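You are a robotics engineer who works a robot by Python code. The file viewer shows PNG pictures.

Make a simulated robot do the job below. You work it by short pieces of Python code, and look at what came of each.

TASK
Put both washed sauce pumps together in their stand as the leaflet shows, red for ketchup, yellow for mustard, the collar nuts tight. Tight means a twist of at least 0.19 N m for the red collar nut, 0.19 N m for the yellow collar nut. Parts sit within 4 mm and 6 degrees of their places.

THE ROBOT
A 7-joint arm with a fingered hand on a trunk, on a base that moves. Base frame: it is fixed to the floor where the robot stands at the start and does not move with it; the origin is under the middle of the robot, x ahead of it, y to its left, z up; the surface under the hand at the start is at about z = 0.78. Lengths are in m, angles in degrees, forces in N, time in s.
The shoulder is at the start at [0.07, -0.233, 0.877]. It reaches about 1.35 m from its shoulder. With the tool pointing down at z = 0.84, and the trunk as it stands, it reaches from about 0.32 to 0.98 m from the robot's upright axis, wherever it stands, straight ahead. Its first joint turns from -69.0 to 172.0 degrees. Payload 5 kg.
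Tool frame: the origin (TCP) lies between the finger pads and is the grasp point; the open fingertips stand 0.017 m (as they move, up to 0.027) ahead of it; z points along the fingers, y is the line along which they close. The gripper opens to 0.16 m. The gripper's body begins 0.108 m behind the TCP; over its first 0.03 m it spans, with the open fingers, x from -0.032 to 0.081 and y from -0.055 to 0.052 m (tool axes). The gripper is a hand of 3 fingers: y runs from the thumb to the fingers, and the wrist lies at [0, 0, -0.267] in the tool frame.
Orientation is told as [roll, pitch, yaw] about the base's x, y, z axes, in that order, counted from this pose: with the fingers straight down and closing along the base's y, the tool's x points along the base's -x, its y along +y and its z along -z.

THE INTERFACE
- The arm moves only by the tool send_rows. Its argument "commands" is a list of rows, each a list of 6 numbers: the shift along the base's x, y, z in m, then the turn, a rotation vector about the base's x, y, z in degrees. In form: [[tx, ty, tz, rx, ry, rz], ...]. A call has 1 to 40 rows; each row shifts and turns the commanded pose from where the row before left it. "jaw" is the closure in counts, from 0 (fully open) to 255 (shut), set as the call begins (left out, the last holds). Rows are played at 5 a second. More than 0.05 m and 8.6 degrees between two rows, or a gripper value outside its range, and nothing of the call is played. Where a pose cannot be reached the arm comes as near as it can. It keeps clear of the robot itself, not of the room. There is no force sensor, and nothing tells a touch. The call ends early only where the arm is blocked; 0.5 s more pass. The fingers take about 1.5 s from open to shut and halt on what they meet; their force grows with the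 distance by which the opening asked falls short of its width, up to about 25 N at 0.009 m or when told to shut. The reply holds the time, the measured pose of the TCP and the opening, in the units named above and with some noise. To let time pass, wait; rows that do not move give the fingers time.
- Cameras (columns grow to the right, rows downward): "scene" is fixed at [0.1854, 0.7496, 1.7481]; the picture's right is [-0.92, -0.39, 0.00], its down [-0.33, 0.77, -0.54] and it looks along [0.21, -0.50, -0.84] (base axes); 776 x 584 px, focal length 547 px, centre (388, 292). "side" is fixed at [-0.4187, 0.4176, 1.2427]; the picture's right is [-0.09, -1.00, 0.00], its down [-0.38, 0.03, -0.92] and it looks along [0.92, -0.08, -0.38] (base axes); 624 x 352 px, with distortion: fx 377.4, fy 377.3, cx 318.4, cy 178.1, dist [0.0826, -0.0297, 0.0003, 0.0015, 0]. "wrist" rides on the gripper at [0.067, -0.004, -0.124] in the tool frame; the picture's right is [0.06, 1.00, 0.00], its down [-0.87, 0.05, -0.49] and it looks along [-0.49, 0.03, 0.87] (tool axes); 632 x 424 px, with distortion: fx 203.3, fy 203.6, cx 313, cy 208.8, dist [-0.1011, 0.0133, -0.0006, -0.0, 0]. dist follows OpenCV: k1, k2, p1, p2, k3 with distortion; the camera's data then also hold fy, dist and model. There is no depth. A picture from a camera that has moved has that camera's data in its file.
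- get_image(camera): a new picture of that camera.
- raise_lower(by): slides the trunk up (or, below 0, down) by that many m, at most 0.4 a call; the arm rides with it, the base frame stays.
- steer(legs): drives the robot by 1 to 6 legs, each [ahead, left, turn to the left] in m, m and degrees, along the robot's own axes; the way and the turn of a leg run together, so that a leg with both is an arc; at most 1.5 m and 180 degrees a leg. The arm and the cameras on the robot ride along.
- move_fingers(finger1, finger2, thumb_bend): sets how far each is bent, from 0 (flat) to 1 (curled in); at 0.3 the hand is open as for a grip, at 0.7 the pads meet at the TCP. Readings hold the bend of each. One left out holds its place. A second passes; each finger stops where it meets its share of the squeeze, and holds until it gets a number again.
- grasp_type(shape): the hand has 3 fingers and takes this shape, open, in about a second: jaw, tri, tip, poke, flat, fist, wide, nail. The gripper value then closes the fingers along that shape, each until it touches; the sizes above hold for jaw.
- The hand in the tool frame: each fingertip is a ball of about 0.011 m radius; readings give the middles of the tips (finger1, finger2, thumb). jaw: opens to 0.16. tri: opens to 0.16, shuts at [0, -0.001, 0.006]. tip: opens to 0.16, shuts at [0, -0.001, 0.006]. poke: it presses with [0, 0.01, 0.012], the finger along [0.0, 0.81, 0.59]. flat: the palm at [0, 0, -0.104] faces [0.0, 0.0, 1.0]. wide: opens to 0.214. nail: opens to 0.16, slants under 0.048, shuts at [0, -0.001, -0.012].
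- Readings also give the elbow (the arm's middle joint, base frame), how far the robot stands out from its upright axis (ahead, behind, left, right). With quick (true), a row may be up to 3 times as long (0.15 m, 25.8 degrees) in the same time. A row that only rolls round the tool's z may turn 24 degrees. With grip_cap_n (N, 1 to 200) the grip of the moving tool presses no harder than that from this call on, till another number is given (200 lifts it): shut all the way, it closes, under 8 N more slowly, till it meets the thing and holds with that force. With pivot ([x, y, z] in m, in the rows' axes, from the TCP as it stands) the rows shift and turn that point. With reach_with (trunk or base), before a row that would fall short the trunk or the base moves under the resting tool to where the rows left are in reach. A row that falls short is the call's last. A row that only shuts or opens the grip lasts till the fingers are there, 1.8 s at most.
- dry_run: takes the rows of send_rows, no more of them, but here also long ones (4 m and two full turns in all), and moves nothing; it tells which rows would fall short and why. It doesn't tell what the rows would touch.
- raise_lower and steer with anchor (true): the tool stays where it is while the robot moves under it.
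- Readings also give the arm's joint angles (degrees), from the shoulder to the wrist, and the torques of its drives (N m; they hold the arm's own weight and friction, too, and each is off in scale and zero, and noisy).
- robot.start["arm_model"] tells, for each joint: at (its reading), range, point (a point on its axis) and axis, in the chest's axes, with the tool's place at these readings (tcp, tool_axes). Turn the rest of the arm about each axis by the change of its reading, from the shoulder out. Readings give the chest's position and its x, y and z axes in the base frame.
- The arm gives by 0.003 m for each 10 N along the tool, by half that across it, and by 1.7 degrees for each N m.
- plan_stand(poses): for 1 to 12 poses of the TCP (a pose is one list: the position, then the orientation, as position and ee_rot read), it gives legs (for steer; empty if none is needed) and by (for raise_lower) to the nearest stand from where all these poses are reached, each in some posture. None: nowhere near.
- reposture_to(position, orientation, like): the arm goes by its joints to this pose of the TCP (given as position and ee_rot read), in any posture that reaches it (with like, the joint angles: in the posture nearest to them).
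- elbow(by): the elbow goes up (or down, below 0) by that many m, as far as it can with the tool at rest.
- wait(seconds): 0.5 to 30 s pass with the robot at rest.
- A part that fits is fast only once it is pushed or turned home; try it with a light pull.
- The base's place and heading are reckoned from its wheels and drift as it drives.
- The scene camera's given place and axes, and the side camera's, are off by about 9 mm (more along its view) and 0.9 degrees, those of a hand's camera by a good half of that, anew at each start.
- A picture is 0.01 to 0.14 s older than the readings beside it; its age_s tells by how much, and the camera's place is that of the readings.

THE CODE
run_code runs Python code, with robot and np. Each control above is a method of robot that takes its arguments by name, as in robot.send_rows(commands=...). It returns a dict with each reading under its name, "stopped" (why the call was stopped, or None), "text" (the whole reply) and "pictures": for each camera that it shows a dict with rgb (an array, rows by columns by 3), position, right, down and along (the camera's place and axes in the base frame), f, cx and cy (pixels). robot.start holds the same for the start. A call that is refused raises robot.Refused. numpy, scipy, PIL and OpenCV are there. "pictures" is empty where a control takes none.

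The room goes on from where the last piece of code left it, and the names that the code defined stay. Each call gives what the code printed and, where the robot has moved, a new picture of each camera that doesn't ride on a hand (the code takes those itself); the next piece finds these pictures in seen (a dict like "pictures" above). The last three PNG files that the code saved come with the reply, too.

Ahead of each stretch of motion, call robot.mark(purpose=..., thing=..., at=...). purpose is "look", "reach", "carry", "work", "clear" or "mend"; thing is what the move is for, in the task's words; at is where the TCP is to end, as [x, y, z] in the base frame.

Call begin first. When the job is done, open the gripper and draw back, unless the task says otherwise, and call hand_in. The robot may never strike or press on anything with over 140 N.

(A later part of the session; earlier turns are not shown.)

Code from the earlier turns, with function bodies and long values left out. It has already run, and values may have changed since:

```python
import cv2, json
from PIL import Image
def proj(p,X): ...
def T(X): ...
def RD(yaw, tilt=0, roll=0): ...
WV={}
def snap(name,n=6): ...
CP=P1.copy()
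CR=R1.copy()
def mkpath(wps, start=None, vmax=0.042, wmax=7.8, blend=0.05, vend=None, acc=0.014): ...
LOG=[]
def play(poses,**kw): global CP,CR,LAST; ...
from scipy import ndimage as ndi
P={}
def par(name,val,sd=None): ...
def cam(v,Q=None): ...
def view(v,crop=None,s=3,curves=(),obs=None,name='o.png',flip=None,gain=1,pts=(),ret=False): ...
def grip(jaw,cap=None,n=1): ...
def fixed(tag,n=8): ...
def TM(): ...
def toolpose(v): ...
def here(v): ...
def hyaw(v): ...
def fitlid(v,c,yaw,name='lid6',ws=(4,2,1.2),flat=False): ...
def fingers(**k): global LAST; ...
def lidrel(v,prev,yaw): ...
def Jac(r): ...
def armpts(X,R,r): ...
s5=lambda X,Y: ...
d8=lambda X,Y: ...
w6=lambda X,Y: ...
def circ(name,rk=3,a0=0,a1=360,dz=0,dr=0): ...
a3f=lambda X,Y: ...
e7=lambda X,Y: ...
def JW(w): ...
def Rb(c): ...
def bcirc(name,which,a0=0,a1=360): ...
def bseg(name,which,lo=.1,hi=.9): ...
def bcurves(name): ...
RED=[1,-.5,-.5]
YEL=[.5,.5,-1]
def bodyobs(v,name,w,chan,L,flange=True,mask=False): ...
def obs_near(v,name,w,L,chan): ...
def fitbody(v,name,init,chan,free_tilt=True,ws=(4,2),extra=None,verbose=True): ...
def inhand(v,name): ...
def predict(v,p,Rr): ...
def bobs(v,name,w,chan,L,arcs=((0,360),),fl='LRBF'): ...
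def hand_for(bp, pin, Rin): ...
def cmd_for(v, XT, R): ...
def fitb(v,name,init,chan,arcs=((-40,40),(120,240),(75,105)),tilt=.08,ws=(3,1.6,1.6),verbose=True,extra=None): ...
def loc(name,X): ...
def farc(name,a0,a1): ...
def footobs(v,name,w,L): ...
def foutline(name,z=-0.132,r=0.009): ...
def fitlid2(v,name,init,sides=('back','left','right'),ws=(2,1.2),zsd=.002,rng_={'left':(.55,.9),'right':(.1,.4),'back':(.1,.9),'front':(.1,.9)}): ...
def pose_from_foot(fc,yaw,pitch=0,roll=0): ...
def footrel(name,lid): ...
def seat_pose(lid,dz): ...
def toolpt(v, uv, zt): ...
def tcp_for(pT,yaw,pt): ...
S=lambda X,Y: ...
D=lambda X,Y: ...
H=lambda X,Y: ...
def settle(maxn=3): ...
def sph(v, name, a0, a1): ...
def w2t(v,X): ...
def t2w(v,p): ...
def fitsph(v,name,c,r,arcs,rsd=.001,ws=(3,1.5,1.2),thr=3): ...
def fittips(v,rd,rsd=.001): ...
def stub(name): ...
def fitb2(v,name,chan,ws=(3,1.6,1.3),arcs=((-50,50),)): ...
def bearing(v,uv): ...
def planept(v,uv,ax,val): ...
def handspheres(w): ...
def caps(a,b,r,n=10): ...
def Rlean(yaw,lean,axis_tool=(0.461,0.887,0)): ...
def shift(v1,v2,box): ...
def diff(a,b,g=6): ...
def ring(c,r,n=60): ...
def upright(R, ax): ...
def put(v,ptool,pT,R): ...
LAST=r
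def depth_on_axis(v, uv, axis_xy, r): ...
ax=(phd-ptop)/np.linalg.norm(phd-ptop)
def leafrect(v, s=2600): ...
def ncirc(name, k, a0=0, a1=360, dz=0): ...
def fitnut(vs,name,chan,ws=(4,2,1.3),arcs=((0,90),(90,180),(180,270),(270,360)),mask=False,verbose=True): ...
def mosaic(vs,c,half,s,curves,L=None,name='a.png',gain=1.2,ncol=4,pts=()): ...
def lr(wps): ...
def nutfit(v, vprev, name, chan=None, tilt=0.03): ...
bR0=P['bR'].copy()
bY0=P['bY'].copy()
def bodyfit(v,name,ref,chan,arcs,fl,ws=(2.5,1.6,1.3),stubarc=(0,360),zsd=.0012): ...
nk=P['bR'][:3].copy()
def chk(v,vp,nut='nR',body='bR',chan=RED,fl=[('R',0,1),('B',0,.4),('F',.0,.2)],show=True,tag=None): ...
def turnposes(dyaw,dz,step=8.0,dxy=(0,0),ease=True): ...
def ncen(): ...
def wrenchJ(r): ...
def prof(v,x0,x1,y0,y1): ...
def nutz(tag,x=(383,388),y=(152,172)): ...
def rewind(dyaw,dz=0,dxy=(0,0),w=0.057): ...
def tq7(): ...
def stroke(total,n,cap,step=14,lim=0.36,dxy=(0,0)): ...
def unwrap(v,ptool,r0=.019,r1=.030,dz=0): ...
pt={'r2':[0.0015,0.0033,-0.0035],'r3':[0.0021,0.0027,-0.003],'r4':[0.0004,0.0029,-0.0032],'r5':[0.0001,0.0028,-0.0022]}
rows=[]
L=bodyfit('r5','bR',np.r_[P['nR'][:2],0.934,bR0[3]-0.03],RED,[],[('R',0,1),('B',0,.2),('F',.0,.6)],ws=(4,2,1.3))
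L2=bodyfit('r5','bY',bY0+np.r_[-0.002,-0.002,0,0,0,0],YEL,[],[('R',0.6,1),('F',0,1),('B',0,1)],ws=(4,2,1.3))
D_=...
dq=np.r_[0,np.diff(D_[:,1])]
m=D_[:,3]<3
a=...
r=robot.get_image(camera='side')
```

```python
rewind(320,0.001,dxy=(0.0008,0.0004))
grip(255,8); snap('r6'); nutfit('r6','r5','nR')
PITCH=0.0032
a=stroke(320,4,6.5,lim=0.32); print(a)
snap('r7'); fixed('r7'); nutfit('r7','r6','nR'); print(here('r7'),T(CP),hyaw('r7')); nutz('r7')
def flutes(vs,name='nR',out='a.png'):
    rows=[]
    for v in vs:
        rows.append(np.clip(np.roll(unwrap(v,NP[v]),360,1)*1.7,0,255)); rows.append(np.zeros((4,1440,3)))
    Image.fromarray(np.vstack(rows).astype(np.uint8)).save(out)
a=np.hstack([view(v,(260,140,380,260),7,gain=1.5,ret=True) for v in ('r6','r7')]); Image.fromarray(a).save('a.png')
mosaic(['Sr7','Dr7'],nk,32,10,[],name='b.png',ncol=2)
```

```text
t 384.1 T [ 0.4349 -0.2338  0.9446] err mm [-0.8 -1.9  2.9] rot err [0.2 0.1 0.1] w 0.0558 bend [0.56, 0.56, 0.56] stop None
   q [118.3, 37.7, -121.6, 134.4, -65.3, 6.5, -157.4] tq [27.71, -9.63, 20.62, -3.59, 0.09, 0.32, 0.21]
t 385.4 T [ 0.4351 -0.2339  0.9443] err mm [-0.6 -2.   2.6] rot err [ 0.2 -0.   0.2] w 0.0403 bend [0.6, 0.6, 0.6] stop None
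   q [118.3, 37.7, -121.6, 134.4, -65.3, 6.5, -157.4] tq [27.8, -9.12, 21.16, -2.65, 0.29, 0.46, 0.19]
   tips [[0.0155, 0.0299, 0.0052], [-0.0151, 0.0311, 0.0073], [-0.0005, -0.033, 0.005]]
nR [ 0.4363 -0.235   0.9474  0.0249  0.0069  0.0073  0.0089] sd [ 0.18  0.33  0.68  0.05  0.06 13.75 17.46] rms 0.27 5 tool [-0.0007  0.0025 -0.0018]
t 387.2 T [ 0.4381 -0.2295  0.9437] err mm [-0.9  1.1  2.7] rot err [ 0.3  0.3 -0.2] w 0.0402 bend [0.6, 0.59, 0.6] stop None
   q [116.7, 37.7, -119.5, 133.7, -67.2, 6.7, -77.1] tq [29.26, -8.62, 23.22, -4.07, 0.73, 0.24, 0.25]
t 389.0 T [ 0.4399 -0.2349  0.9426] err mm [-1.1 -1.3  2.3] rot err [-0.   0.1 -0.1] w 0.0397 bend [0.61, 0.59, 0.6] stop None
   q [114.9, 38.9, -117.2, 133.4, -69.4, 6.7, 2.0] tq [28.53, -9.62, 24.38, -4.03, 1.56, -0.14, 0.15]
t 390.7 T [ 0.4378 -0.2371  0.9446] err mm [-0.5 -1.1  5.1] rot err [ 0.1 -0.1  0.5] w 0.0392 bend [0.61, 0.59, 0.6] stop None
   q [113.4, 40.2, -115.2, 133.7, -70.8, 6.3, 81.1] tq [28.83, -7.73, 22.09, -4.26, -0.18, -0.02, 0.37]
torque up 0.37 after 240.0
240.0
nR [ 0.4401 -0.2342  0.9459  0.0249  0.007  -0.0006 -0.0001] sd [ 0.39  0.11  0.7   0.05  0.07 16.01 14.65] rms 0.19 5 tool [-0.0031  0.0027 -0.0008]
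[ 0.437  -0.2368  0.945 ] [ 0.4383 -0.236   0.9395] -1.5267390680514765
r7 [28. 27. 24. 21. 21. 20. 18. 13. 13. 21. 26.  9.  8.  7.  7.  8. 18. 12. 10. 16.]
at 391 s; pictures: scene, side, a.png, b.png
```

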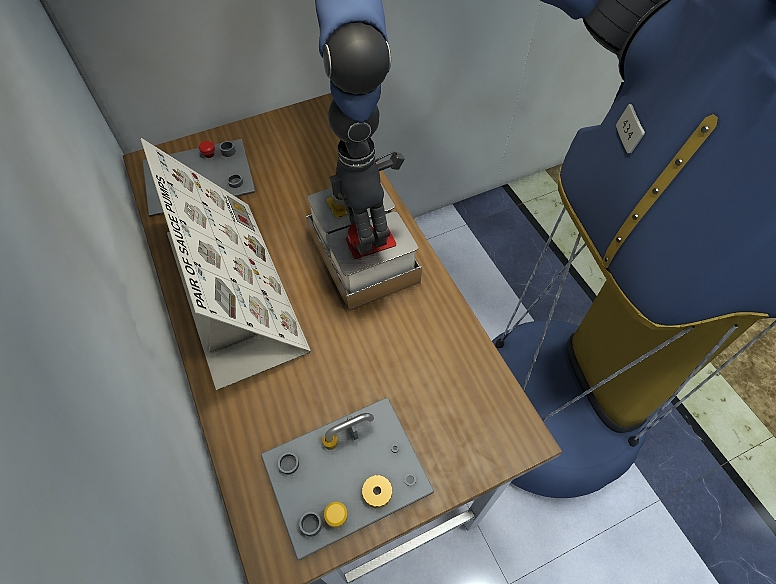

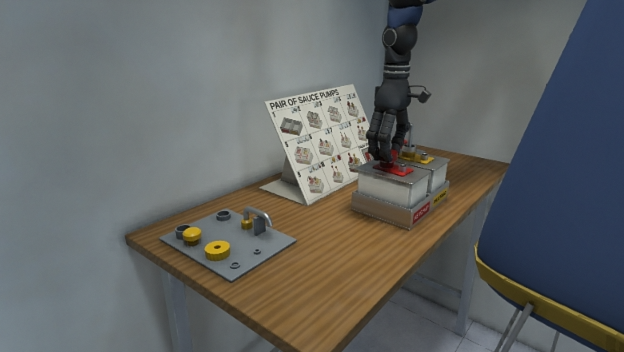

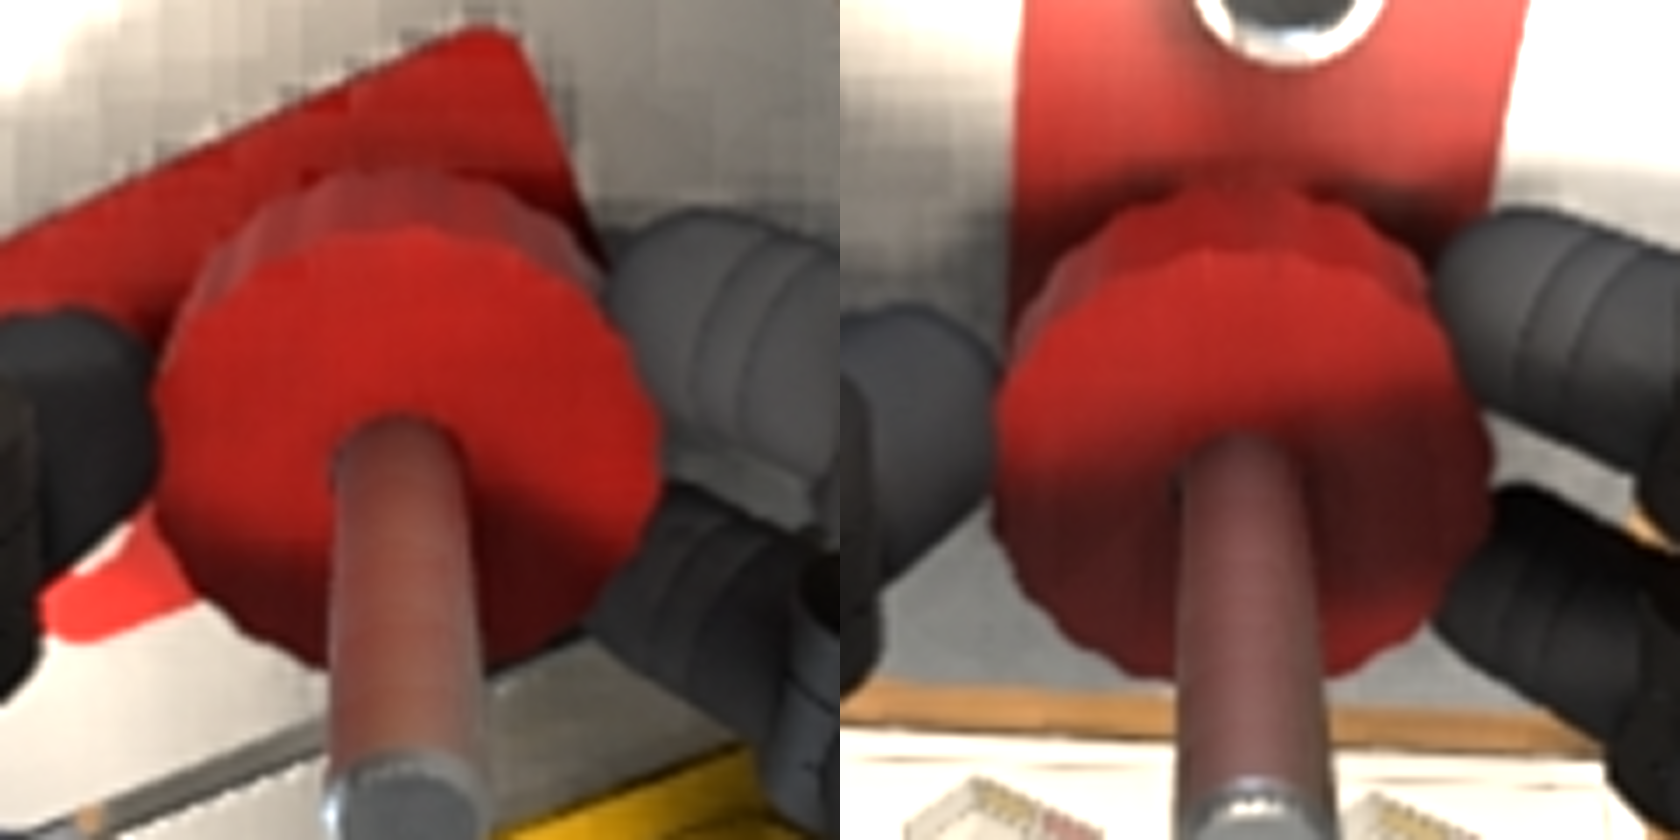

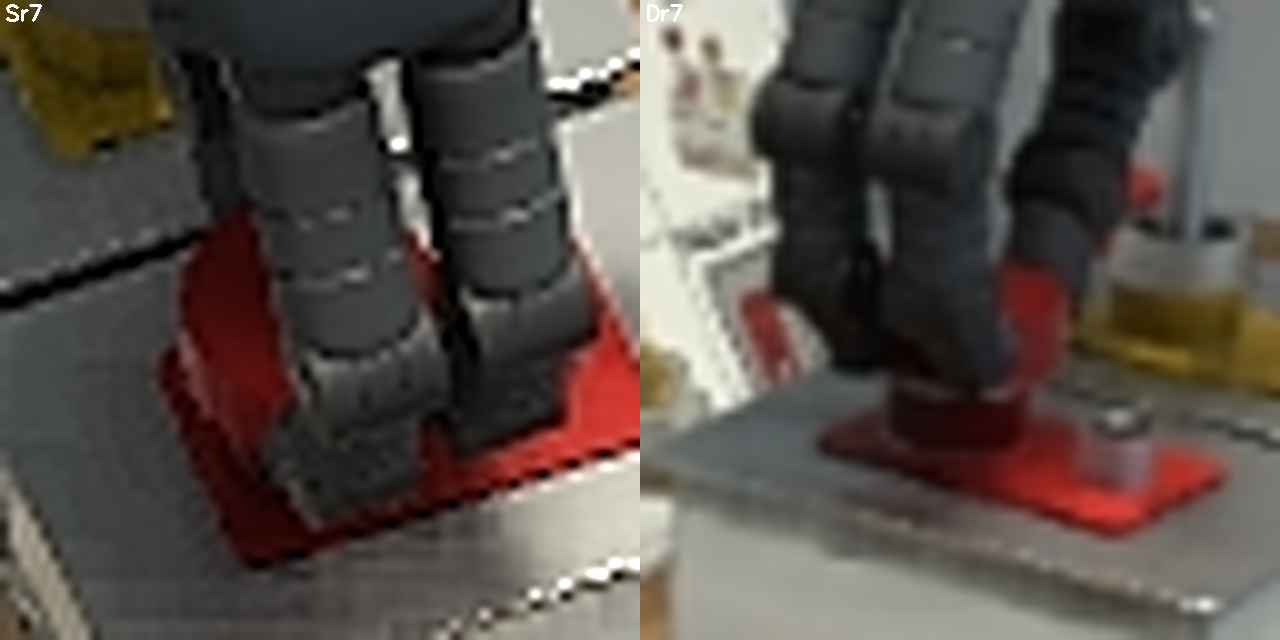

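```python
L=bodyfit('r7','bR',np.r_[P['nR'][:2],0.934,bR0[3]-0.04],RED,[],[('R',0.6,1),('L',0.6,1),('F',.0,1)],ws=(4,2,1.3))
L2=bodyfit('r7','bY',bY0,YEL,[],[('R',0.6,1),('F',0,1),('L',0.6,1)],ws=(4,2,1.3))
print(((P['nR'][:3]-P['bR'][:3])*1e3).round(1))
view('r7',(110,20,450,280),4,[ncirc('nR',3)]+bcurves('bR')+bcurves('bY'),L+L2,gain=1.0,name='a.png')
a=np.hstack([view('Sq0',(300,165,430,315),6,ret=True),view('Sr7',(300,165,430,315),6,ret=True)]); Image.fromarray(a).save('b.png')
mosaic(['Dq8','Dr1','Dr3','Dr5','Dr7'],nk,16,12,[],name='c.png',ncol=5,gain=1.8)
```

```text
bR [ 0.441  -0.2337  0.9353] 176.56 d mm [0.8 0.5 1.3] sd [0.13 0.31 0.56] rms 0.28 4 neck tool [-0.0039  0.0032  0.0097]
bY [ 0.4342 -0.3477  0.9359] 179.41 d mm [-1.1 -1.2  3.3] sd [0.12 0.53 0.64] rms 0.32 4 neck tool [-0.0001 -0.1109  0.0083]
[-0.8 -0.5 10.6]
at 391 s; pictures: a.png, b.png, c.png
```

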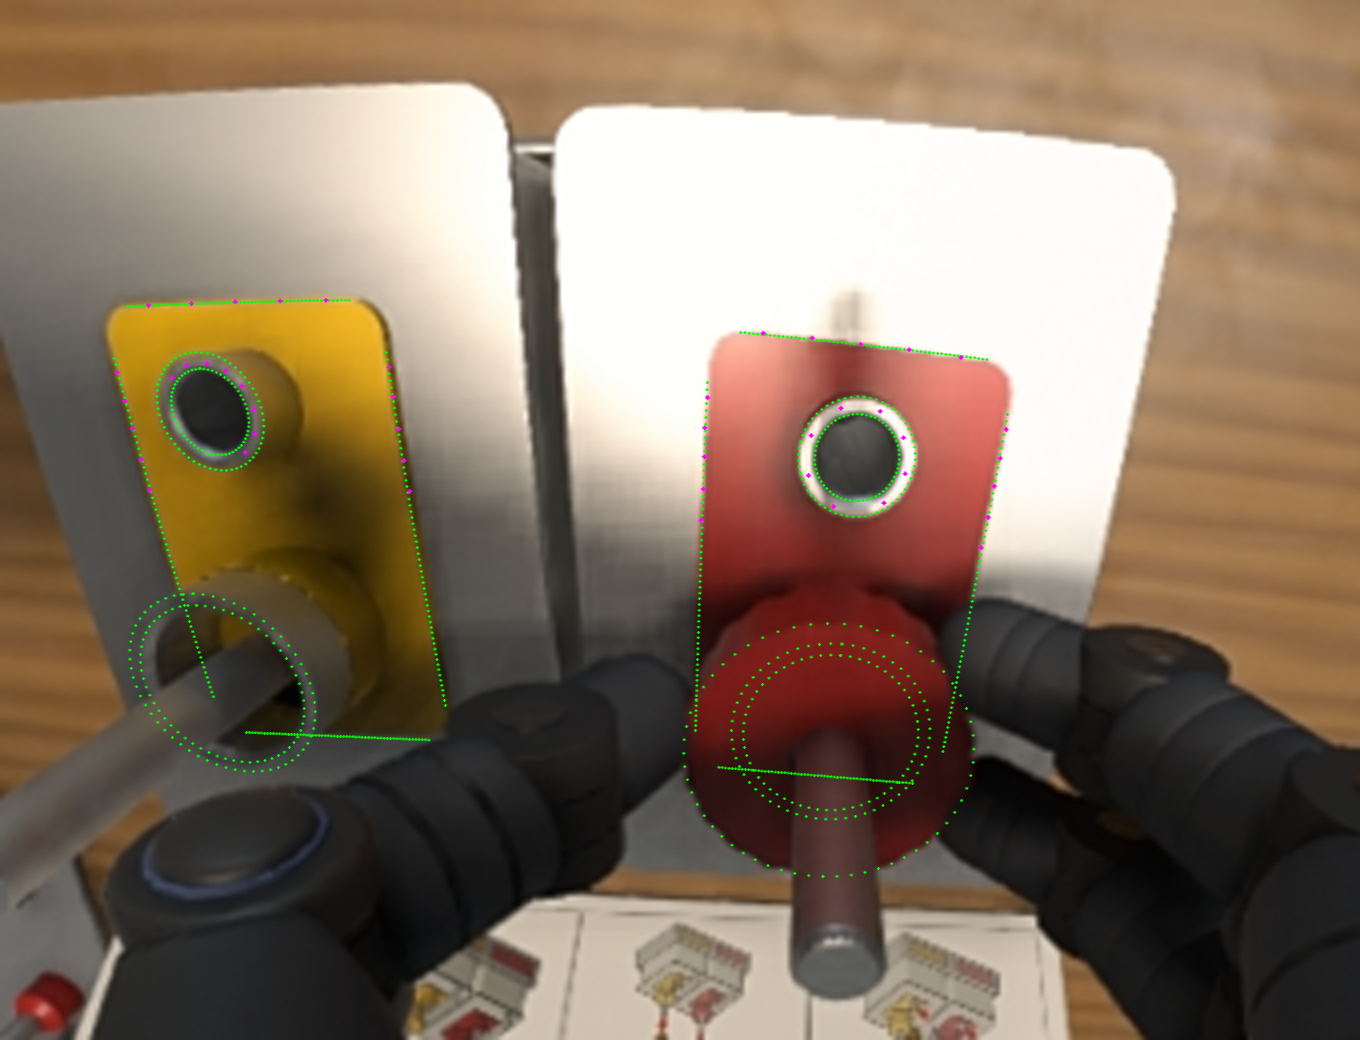

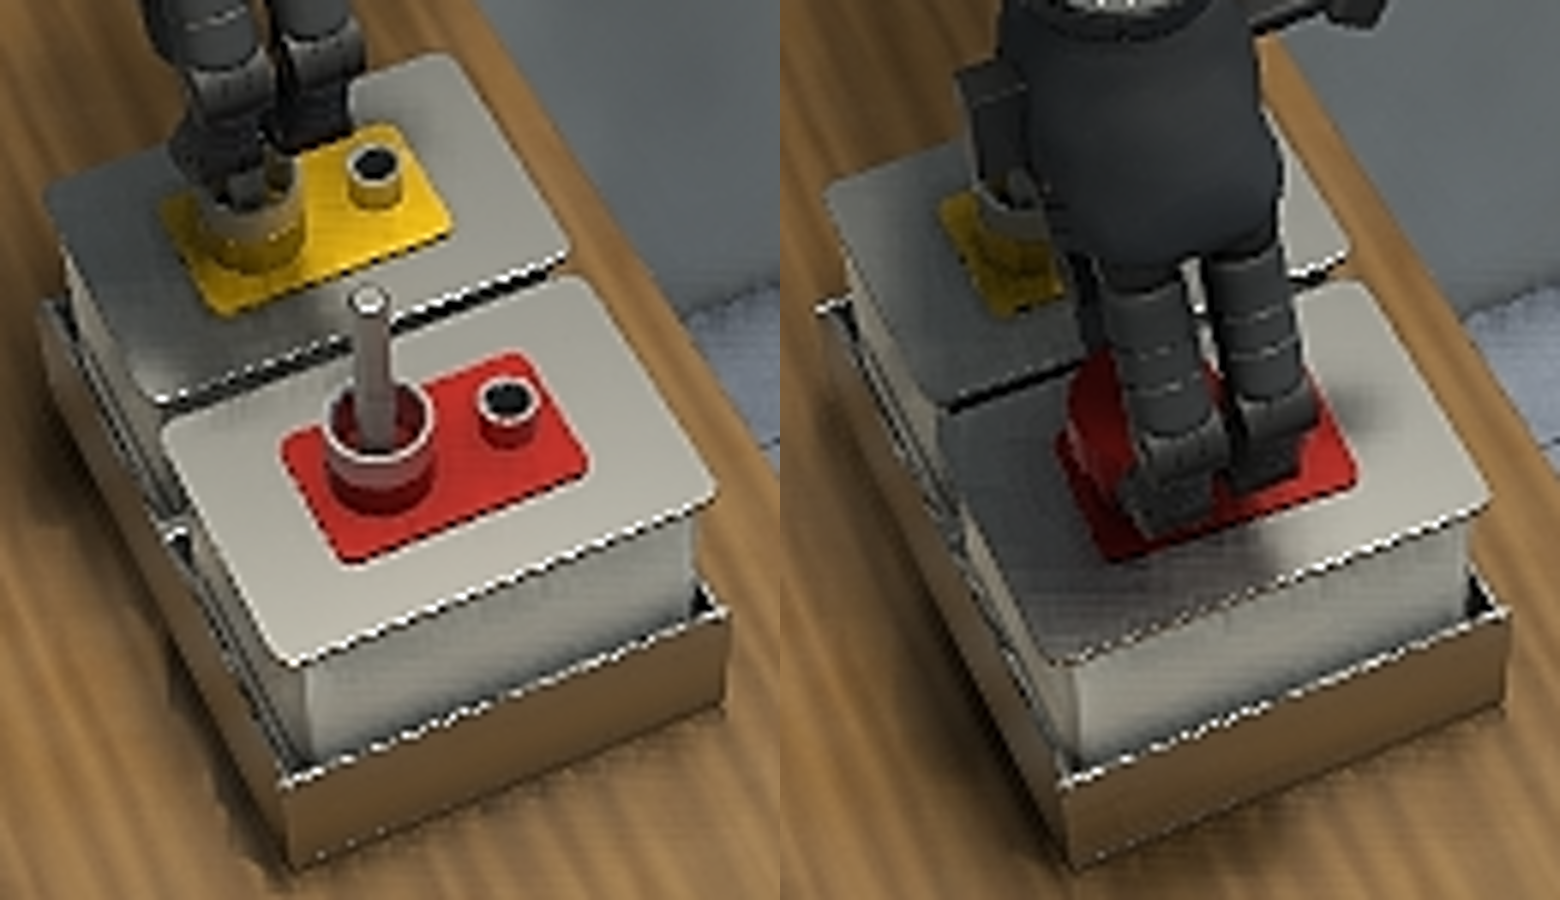

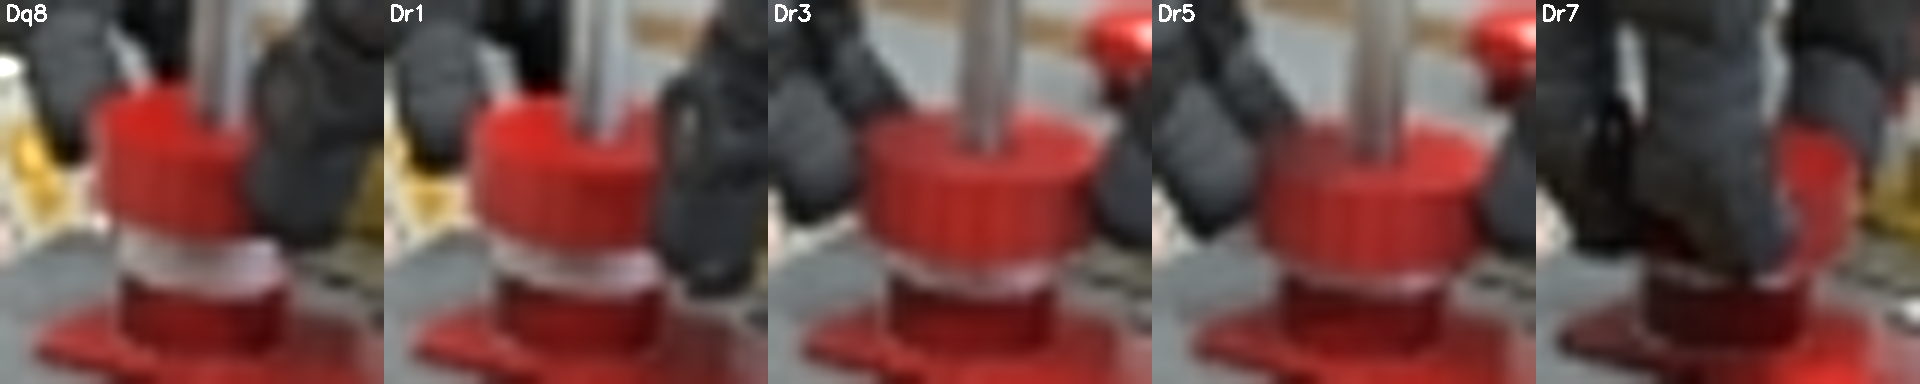

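```python
NP={k:np.array(v) for k,v in pt.items()}
NP['r7']=w2t('r7',P['nR'][:3]); NP['r6']=np.array([-0.0007,0.0025,-0.0018])
def rimr(v,chan,dz=0):
    im=unwrap(v,NP[v],dz=dz); c=im/(im.sum(2,keepdims=True)+20)
    g=ndi.gaussian_filter(c,(4,3,0),order=(1,0,0)); s=np.linalg.norm(g,axis=2)+0.002*np.linalg.norm(ndi.gaussian_filter(im,(4,3,0),order=(1,0,0)),axis=2)
    r=np.linspace(.019,.030,90); m=(r>.0232)&(r<.0268); s=s[m]; w=np.clip(s-0.6*s.max(0),0,None)
    return (w*r[m][:,None]).sum(0)/w.sum(0), s.max(0)
def phase(v,secs=((118,162),(196,252)),N=20,dz=0):
    r,s=rimr(v,None,dz); a=np.arange(0,360,.25); z=0
    for a0,a1 in secs:
        m=((a-a0)%360)<(a1-a0); t=np.radians((a[m]-a0)%360+a0); tt=t-t.mean()
        A=np.c_[np.cos(N*t),np.sin(N*t),np.ones_like(t),tt,tt**2]; co=np.linalg.lstsq(A,r[m],rcond=None)[0]; z=z+(co[0]+1j*co[1])*m.sum()
    return round(float(np.degrees(np.angle(z))/N%(360/N)),1), round(float(abs(z)/sum(4*(b-a_) for a_,b in secs)*1e3),2)
for N in (18,20,22,24): print(N,[(v,phase(v,N=N)) for v in ('r2','r3','r4','r5','r6','r7')])
print([(v,phase(v,secs=((-45,45),),dz=.0185),phase(v,secs=((-40,40),))) for v in ('r2','r3','r4','r5','r6','r7')])
play([(CP+[0,0,0.0015],CR)]*2,jaw=255,grip_cap_n=200); settle()
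snap('r8'); fixed('r8'); nutfit('r8','r7','nR'); NP['r8']=w2t('r8',P['nR'][:3]); print(phase('r8'),LAST['fingertips'],LAST['joint torques'])
L=bodyfit('r8','bR',np.r_[P['nR'][:2],0.935,P['bR'][3]],RED,[],[('R',0.6,1),('L',0.6,1),('F',.0,1)],ws=(4,2,1.3))
a=np.hstack([view(v,(260,140,380,260),7,gain=1.5,ret=True) for v in ('r7','r8')]); Image.fromarray(a).save('a.png')
```

```text
18 [('r2', (14.9, 0.1)), ('r3', (11.8, 0.03)), ('r4', (16.6, 0.2)), ('r5', (14.6, 0.08)), ('r6', (15.4, 0.32)), ('r7', (2.0, 0.1))]
20 [('r2', (12.5, 0.24)), ('r3', (10.4, 0.2)), ('r4', (8.1, 0.34)), ('r5', (4.5, 0.18)), ('r6', (17.4, 0.04)), ('r7', (4.6, 0.27))]
22 [('r2', (15.3, 0.12)), ('r3', (10.9, 0.16)), ('r4', (7.6, 0.18)), ('r5', (9.2, 0.16)), ('r6', (4.9, 0.27)), ('r7', (9.0, 0.09))]
24 [('r2', (1.4, 0.03)), ('r3', (7.5, 0.04)), ('r4', (14.3, 0.18)), ('r5', (8.7, 0.17)), ('r6', (3.7, 0.1)), ('r7', (11.0, 0.19))]
[('r2', (12.2, 0.41), (11.8, 0.31)), ('r3', (9.9, 0.29), (10.7, 0.42)), ('r4', (6.2, 0.24), (6.4, 0.39)), ('r5', (4.2, 0.32), (3.2, 0.23)), ('r6', (0.8, 0.31), (17.8, 0.32)), ('r7', (4.5, 0.12), (4.2, 0.21))]
t 391.3 T [ 0.4378 -0.2373  0.9446] err mm [-0.5 -1.2  3.6] rot err [ 0.2 -0.1  0.3] w 0.0396 bend [0.61, 0.6, 0.6] stop None
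   q [113.4, 40.2, -115.2, 133.8, -70.8, 6.3, 81.0] tq [29.83, -8.44, 25.55, -4.4, 0.17, -0.1, 0.36]
   settle 0.0391 [[0.015, 0.0276, 0.0061], [-0.0146, 0.0311, 0.0061], [-0.0001, -0.0321, 0.0049]] [-0.6 -1.   3.7]
   settle 0.0391 [[0.015, 0.0276, 0.0061], [-0.0146, 0.0311, 0.0061], [-0.0001, -0.0321, 0.0049]] [-0.5 -1.1  3.8]
nR [ 0.4401 -0.2339  0.9464  0.0249  0.0069 -0.0028 -0.0054] sd [ 0.39  0.11  0.7   0.05  0.08 15.72 14.23] rms 0.17 5 tool [-0.0031  0.0029 -0.0012]
(4.4, 0.2) [[0.015, 0.0276, 0.0061], [-0.0146, 0.0311, 0.0061], [-0.0001, -0.0321, 0.0049]] [30.48, -8.64, 25.3, -4.47, 0.18, -0.12, 0.36]
bR [ 0.4409 -0.2338  0.9358] 176.06 d mm [0.8 0.2 0.8] sd [0.12 0.29 0.54] rms 0.23 4 neck tool [-0.0039  0.003   0.0093]
at 392 s; pictures: scene, side, a.png
```

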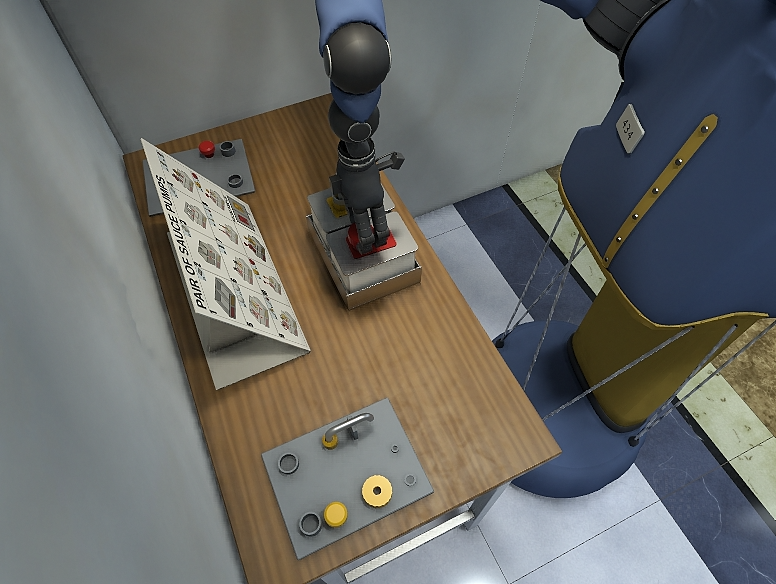

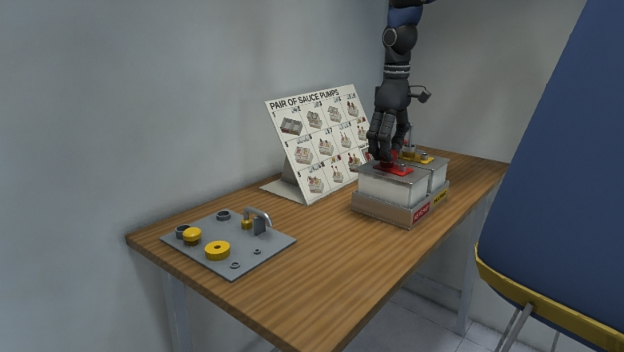

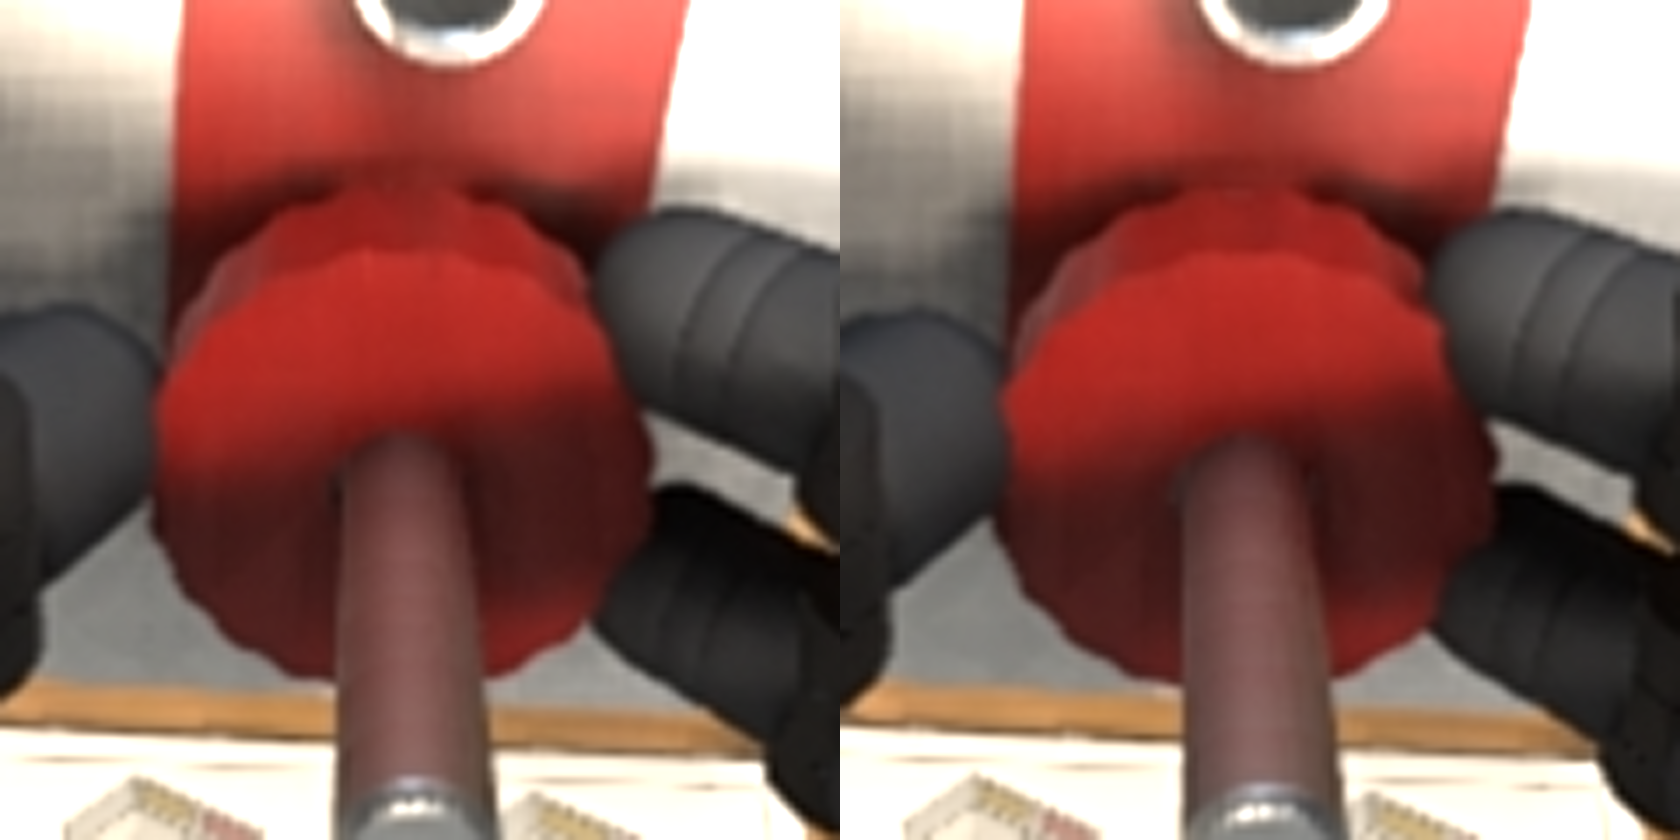

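```python
PV=np.array([-0.0025,0.0025,0.0])
def tight(v,vp,d,dxy=(0,0),dz=0,nut='nR',body='bR',chan=RED,fl=[('R',0.6,1),('L',0.6,1),('F',.0,1)],step=4):
    play(turnposes(-d,dz,step=step,dxy=dxy,ease=False))
    snap(v); fixed(v); nutfit(v,vp,nut); NP[v]=w2t(v,P[nut][:3])
    print('phase',phase(vp),phase(v),phase(v,secs=((-45,45),),dz=.0185),phase(v,secs=((-40,40),)),'hand yaw',round(hyaw(v),1),'tq7',tq7(),LAST['fingertips'])
    L=bodyfit(v,body,np.r_[P[nut][:2],0.935,P[body][3]],chan,[],fl,ws=(4,2,1.3))
    try: print('stand',shift('Sq0','S'+v,(340,290,365,312)),shift('Sq0','S'+v,(405,268,426,290)))
    except Exception as e: print('shift failed')
    view(v,(110,20,450,280),4,[ncirc(nut,3)]+bcurves(body),L,gain=1.0,name='a.png')
tight('r9','r8',10,dxy=(-0.0015,0.0003))
```

```text
t 393.4 T [ 0.4356 -0.235   0.944 ] err mm [-0.9  0.3  3. ] rot err [0.  0.1 0.5] w 0.0386 bend [0.63, 0.59, 0.6] stop None
   q [113.6, 40.0, -115.1, 133.9, -70.9, 6.5, 91.2] tq [29.3, -7.07, 24.48, -6.14, 0.61, -0.35, 0.42]
nR [ 0.4421 -0.2366  0.9448  0.0249  0.0069 -0.009   0.0001] sd [ 0.41  0.1   0.71  0.05  0.07 15.55 13.39] rms 0.17 5 tool [-0.006   0.0021 -0.0013]
phase (4.4, 0.2) (14.7, 0.31) (14.4, 0.51) (14.1, 0.31) hand yaw -11.3 tq7 0.42 [[0.0148, 0.0257, 0.0049], [-0.0153, 0.0325, 0.0071], [0.0001, -0.0309, 0.0035]]
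bR [ 0.4425 -0.2366  0.9351] 175.52 d mm [0.4 0.  0.1] sd [0.13 0.3  0.54] rms 0.29 4 neck tool [-0.0064  0.0022  0.0084]
stand (array([-0.09,  0.09]), 0.899) (array([ 0.11, -0.01]), 0.92)
at 393 s; pictures: scene, side, a.png
```

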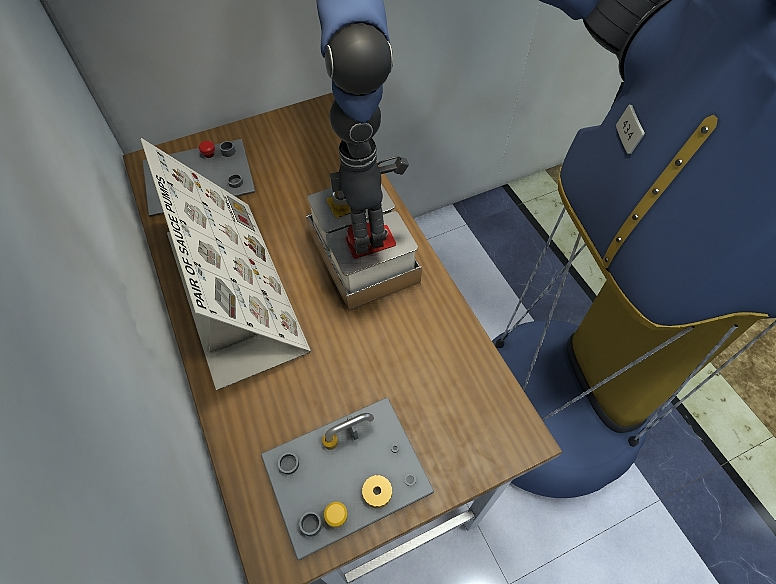

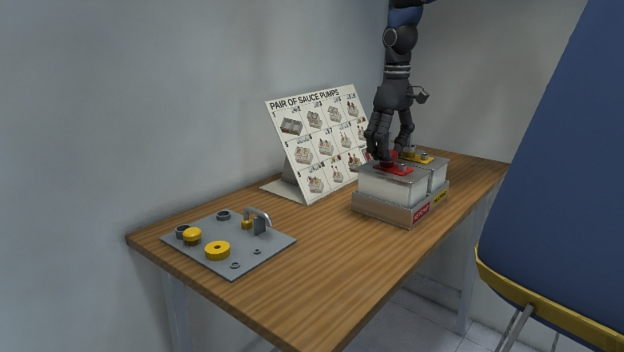

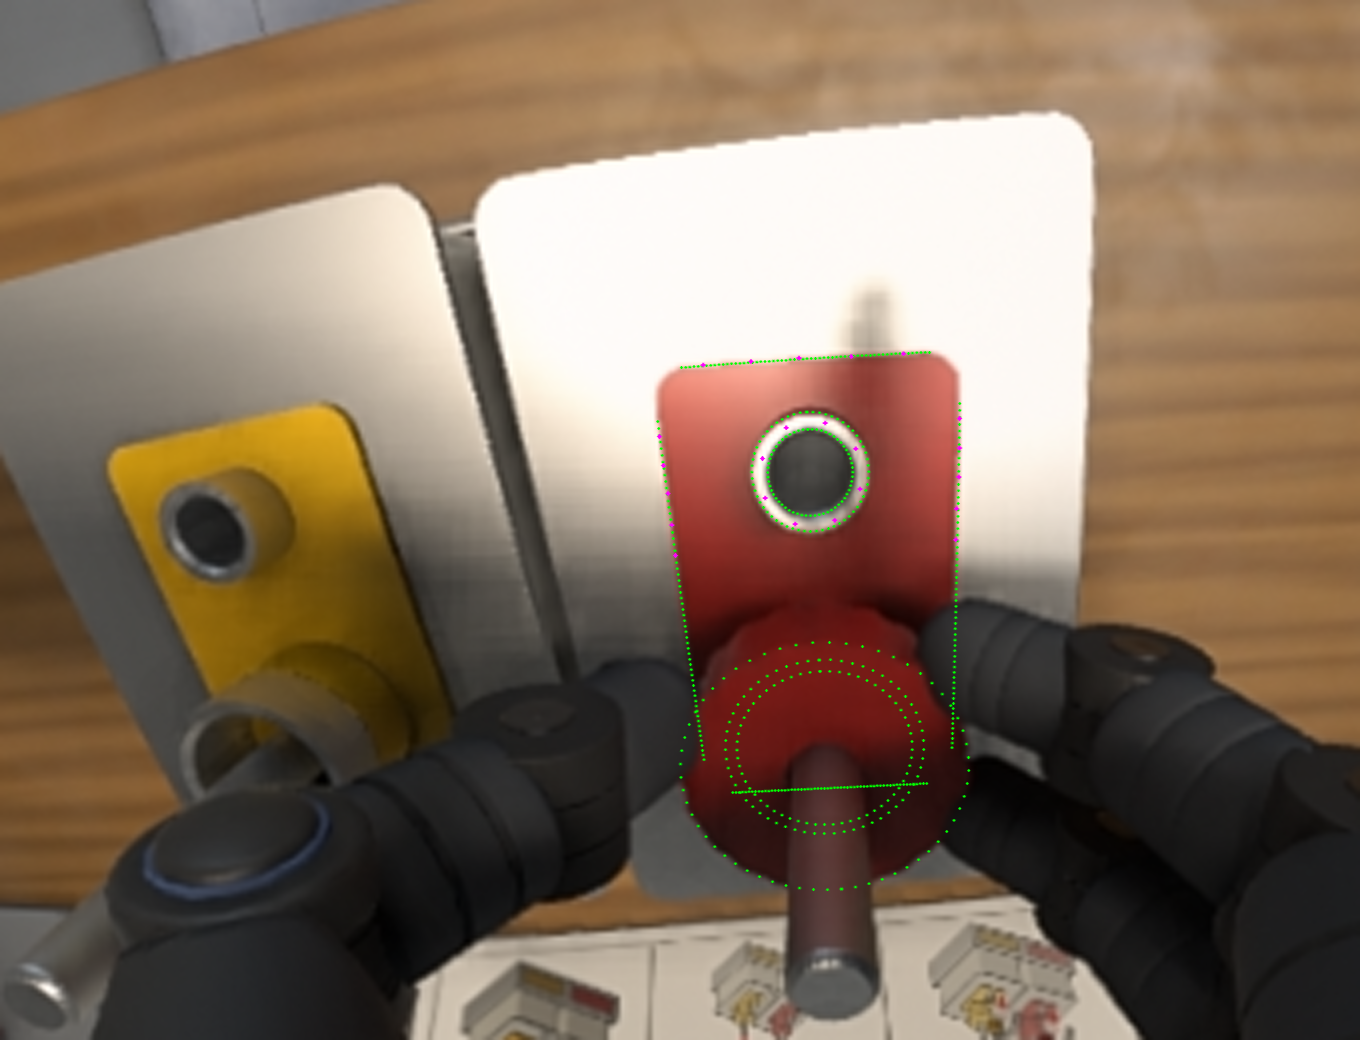

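```python
X,R=put('r9',np.array([0.0028,0.003,-0.003]),P['nR'][:3]+[-0.0005,0.0005,0],RD(-8))
print(T(X-CP))
X[2]=CP[2]   # the hand sinks by itself once the press is off
play([(CP,CR)]+mkpath([(X,R,0.005)]),jaw=JW(0.054))
snap('s0'); fixed('s0')
par('nR',P['nR'],[.004,.004,.003,.00005,.0001,.03,.03]); L=fitnut(['s0'],'nR',RED,ws=(4,2,1.3)); NP['s0']=w2t('s0',P['nR'][:3]); print(phase('s0'),phase('s0',secs=((-45,45),),dz=.0185),hyaw('s0'))
L=bodyfit('s0','bR',np.r_[P['nR'][:2],0.935,P['bR'][3]],RED,[],[('R',0.6,1),('L',0.6,1),('F',.0,1)],ws=(4,2,1.3))
L2=bodyfit('s0','bY',bY0,YEL,[],[('R',0.6,1),('F',0,1),('L',0.6,1)],ws=(4,2,1.3))
view('s0',(110,20,450,280),4,[ncirc('nR',3)]+bcurves('bR')+bcurves('bY'),L+L2,gain=1.0,name='a.png')
a=np.hstack([view('Sq0',(300,165,430,315),6,ret=True),view('Ss0',(300,165,430,315),6,ret=True)]); Image.fromarray(a).save('b.png')
```

```text
[ 0.0082 -0.0019 -0.0017]
t 395.3 T [ 0.445  -0.2364  0.9458] err mm [0.3 0.8 4.8] rot err [ 0.3  0.1 -0. ] w 0.0545 bend [0.56, 0.56, 0.56] stop None
   q [113.6, 39.9, -115.1, 132.9, -71.0, 6.6, 87.6] tq [27.77, -8.38, 21.34, -2.42, 0.04, 0.36, 0.29]
nR [ 0.4405 -0.2342  0.9456  0.0249  0.0069 -0.0065 -0.0055] sd [ 0.31  0.08  0.64  0.05  0.07 16.33 13.98] rms 0.17 5 tool [0.005  0.0018 0.0002]
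(17.1, 0.31) (12.9, 0.24) -8.496904921280404
bR [ 0.4416 -0.2344  0.9348] 175.37 d mm [ 1.1 -0.2 -0.2] sd [0.12 0.28 0.5 ] rms 0.19 4 neck tool [0.0039 0.0017 0.0109]
bY [ 0.4354 -0.3471  0.9352] 179.44 d mm [ 0.2 -0.6  2.6] sd [0.12 0.53 0.65] rms 0.29 4 neck tool [-0.0066 -0.1107  0.0101]
at 395 s; pictures: scene, side, a.png, b.png
```

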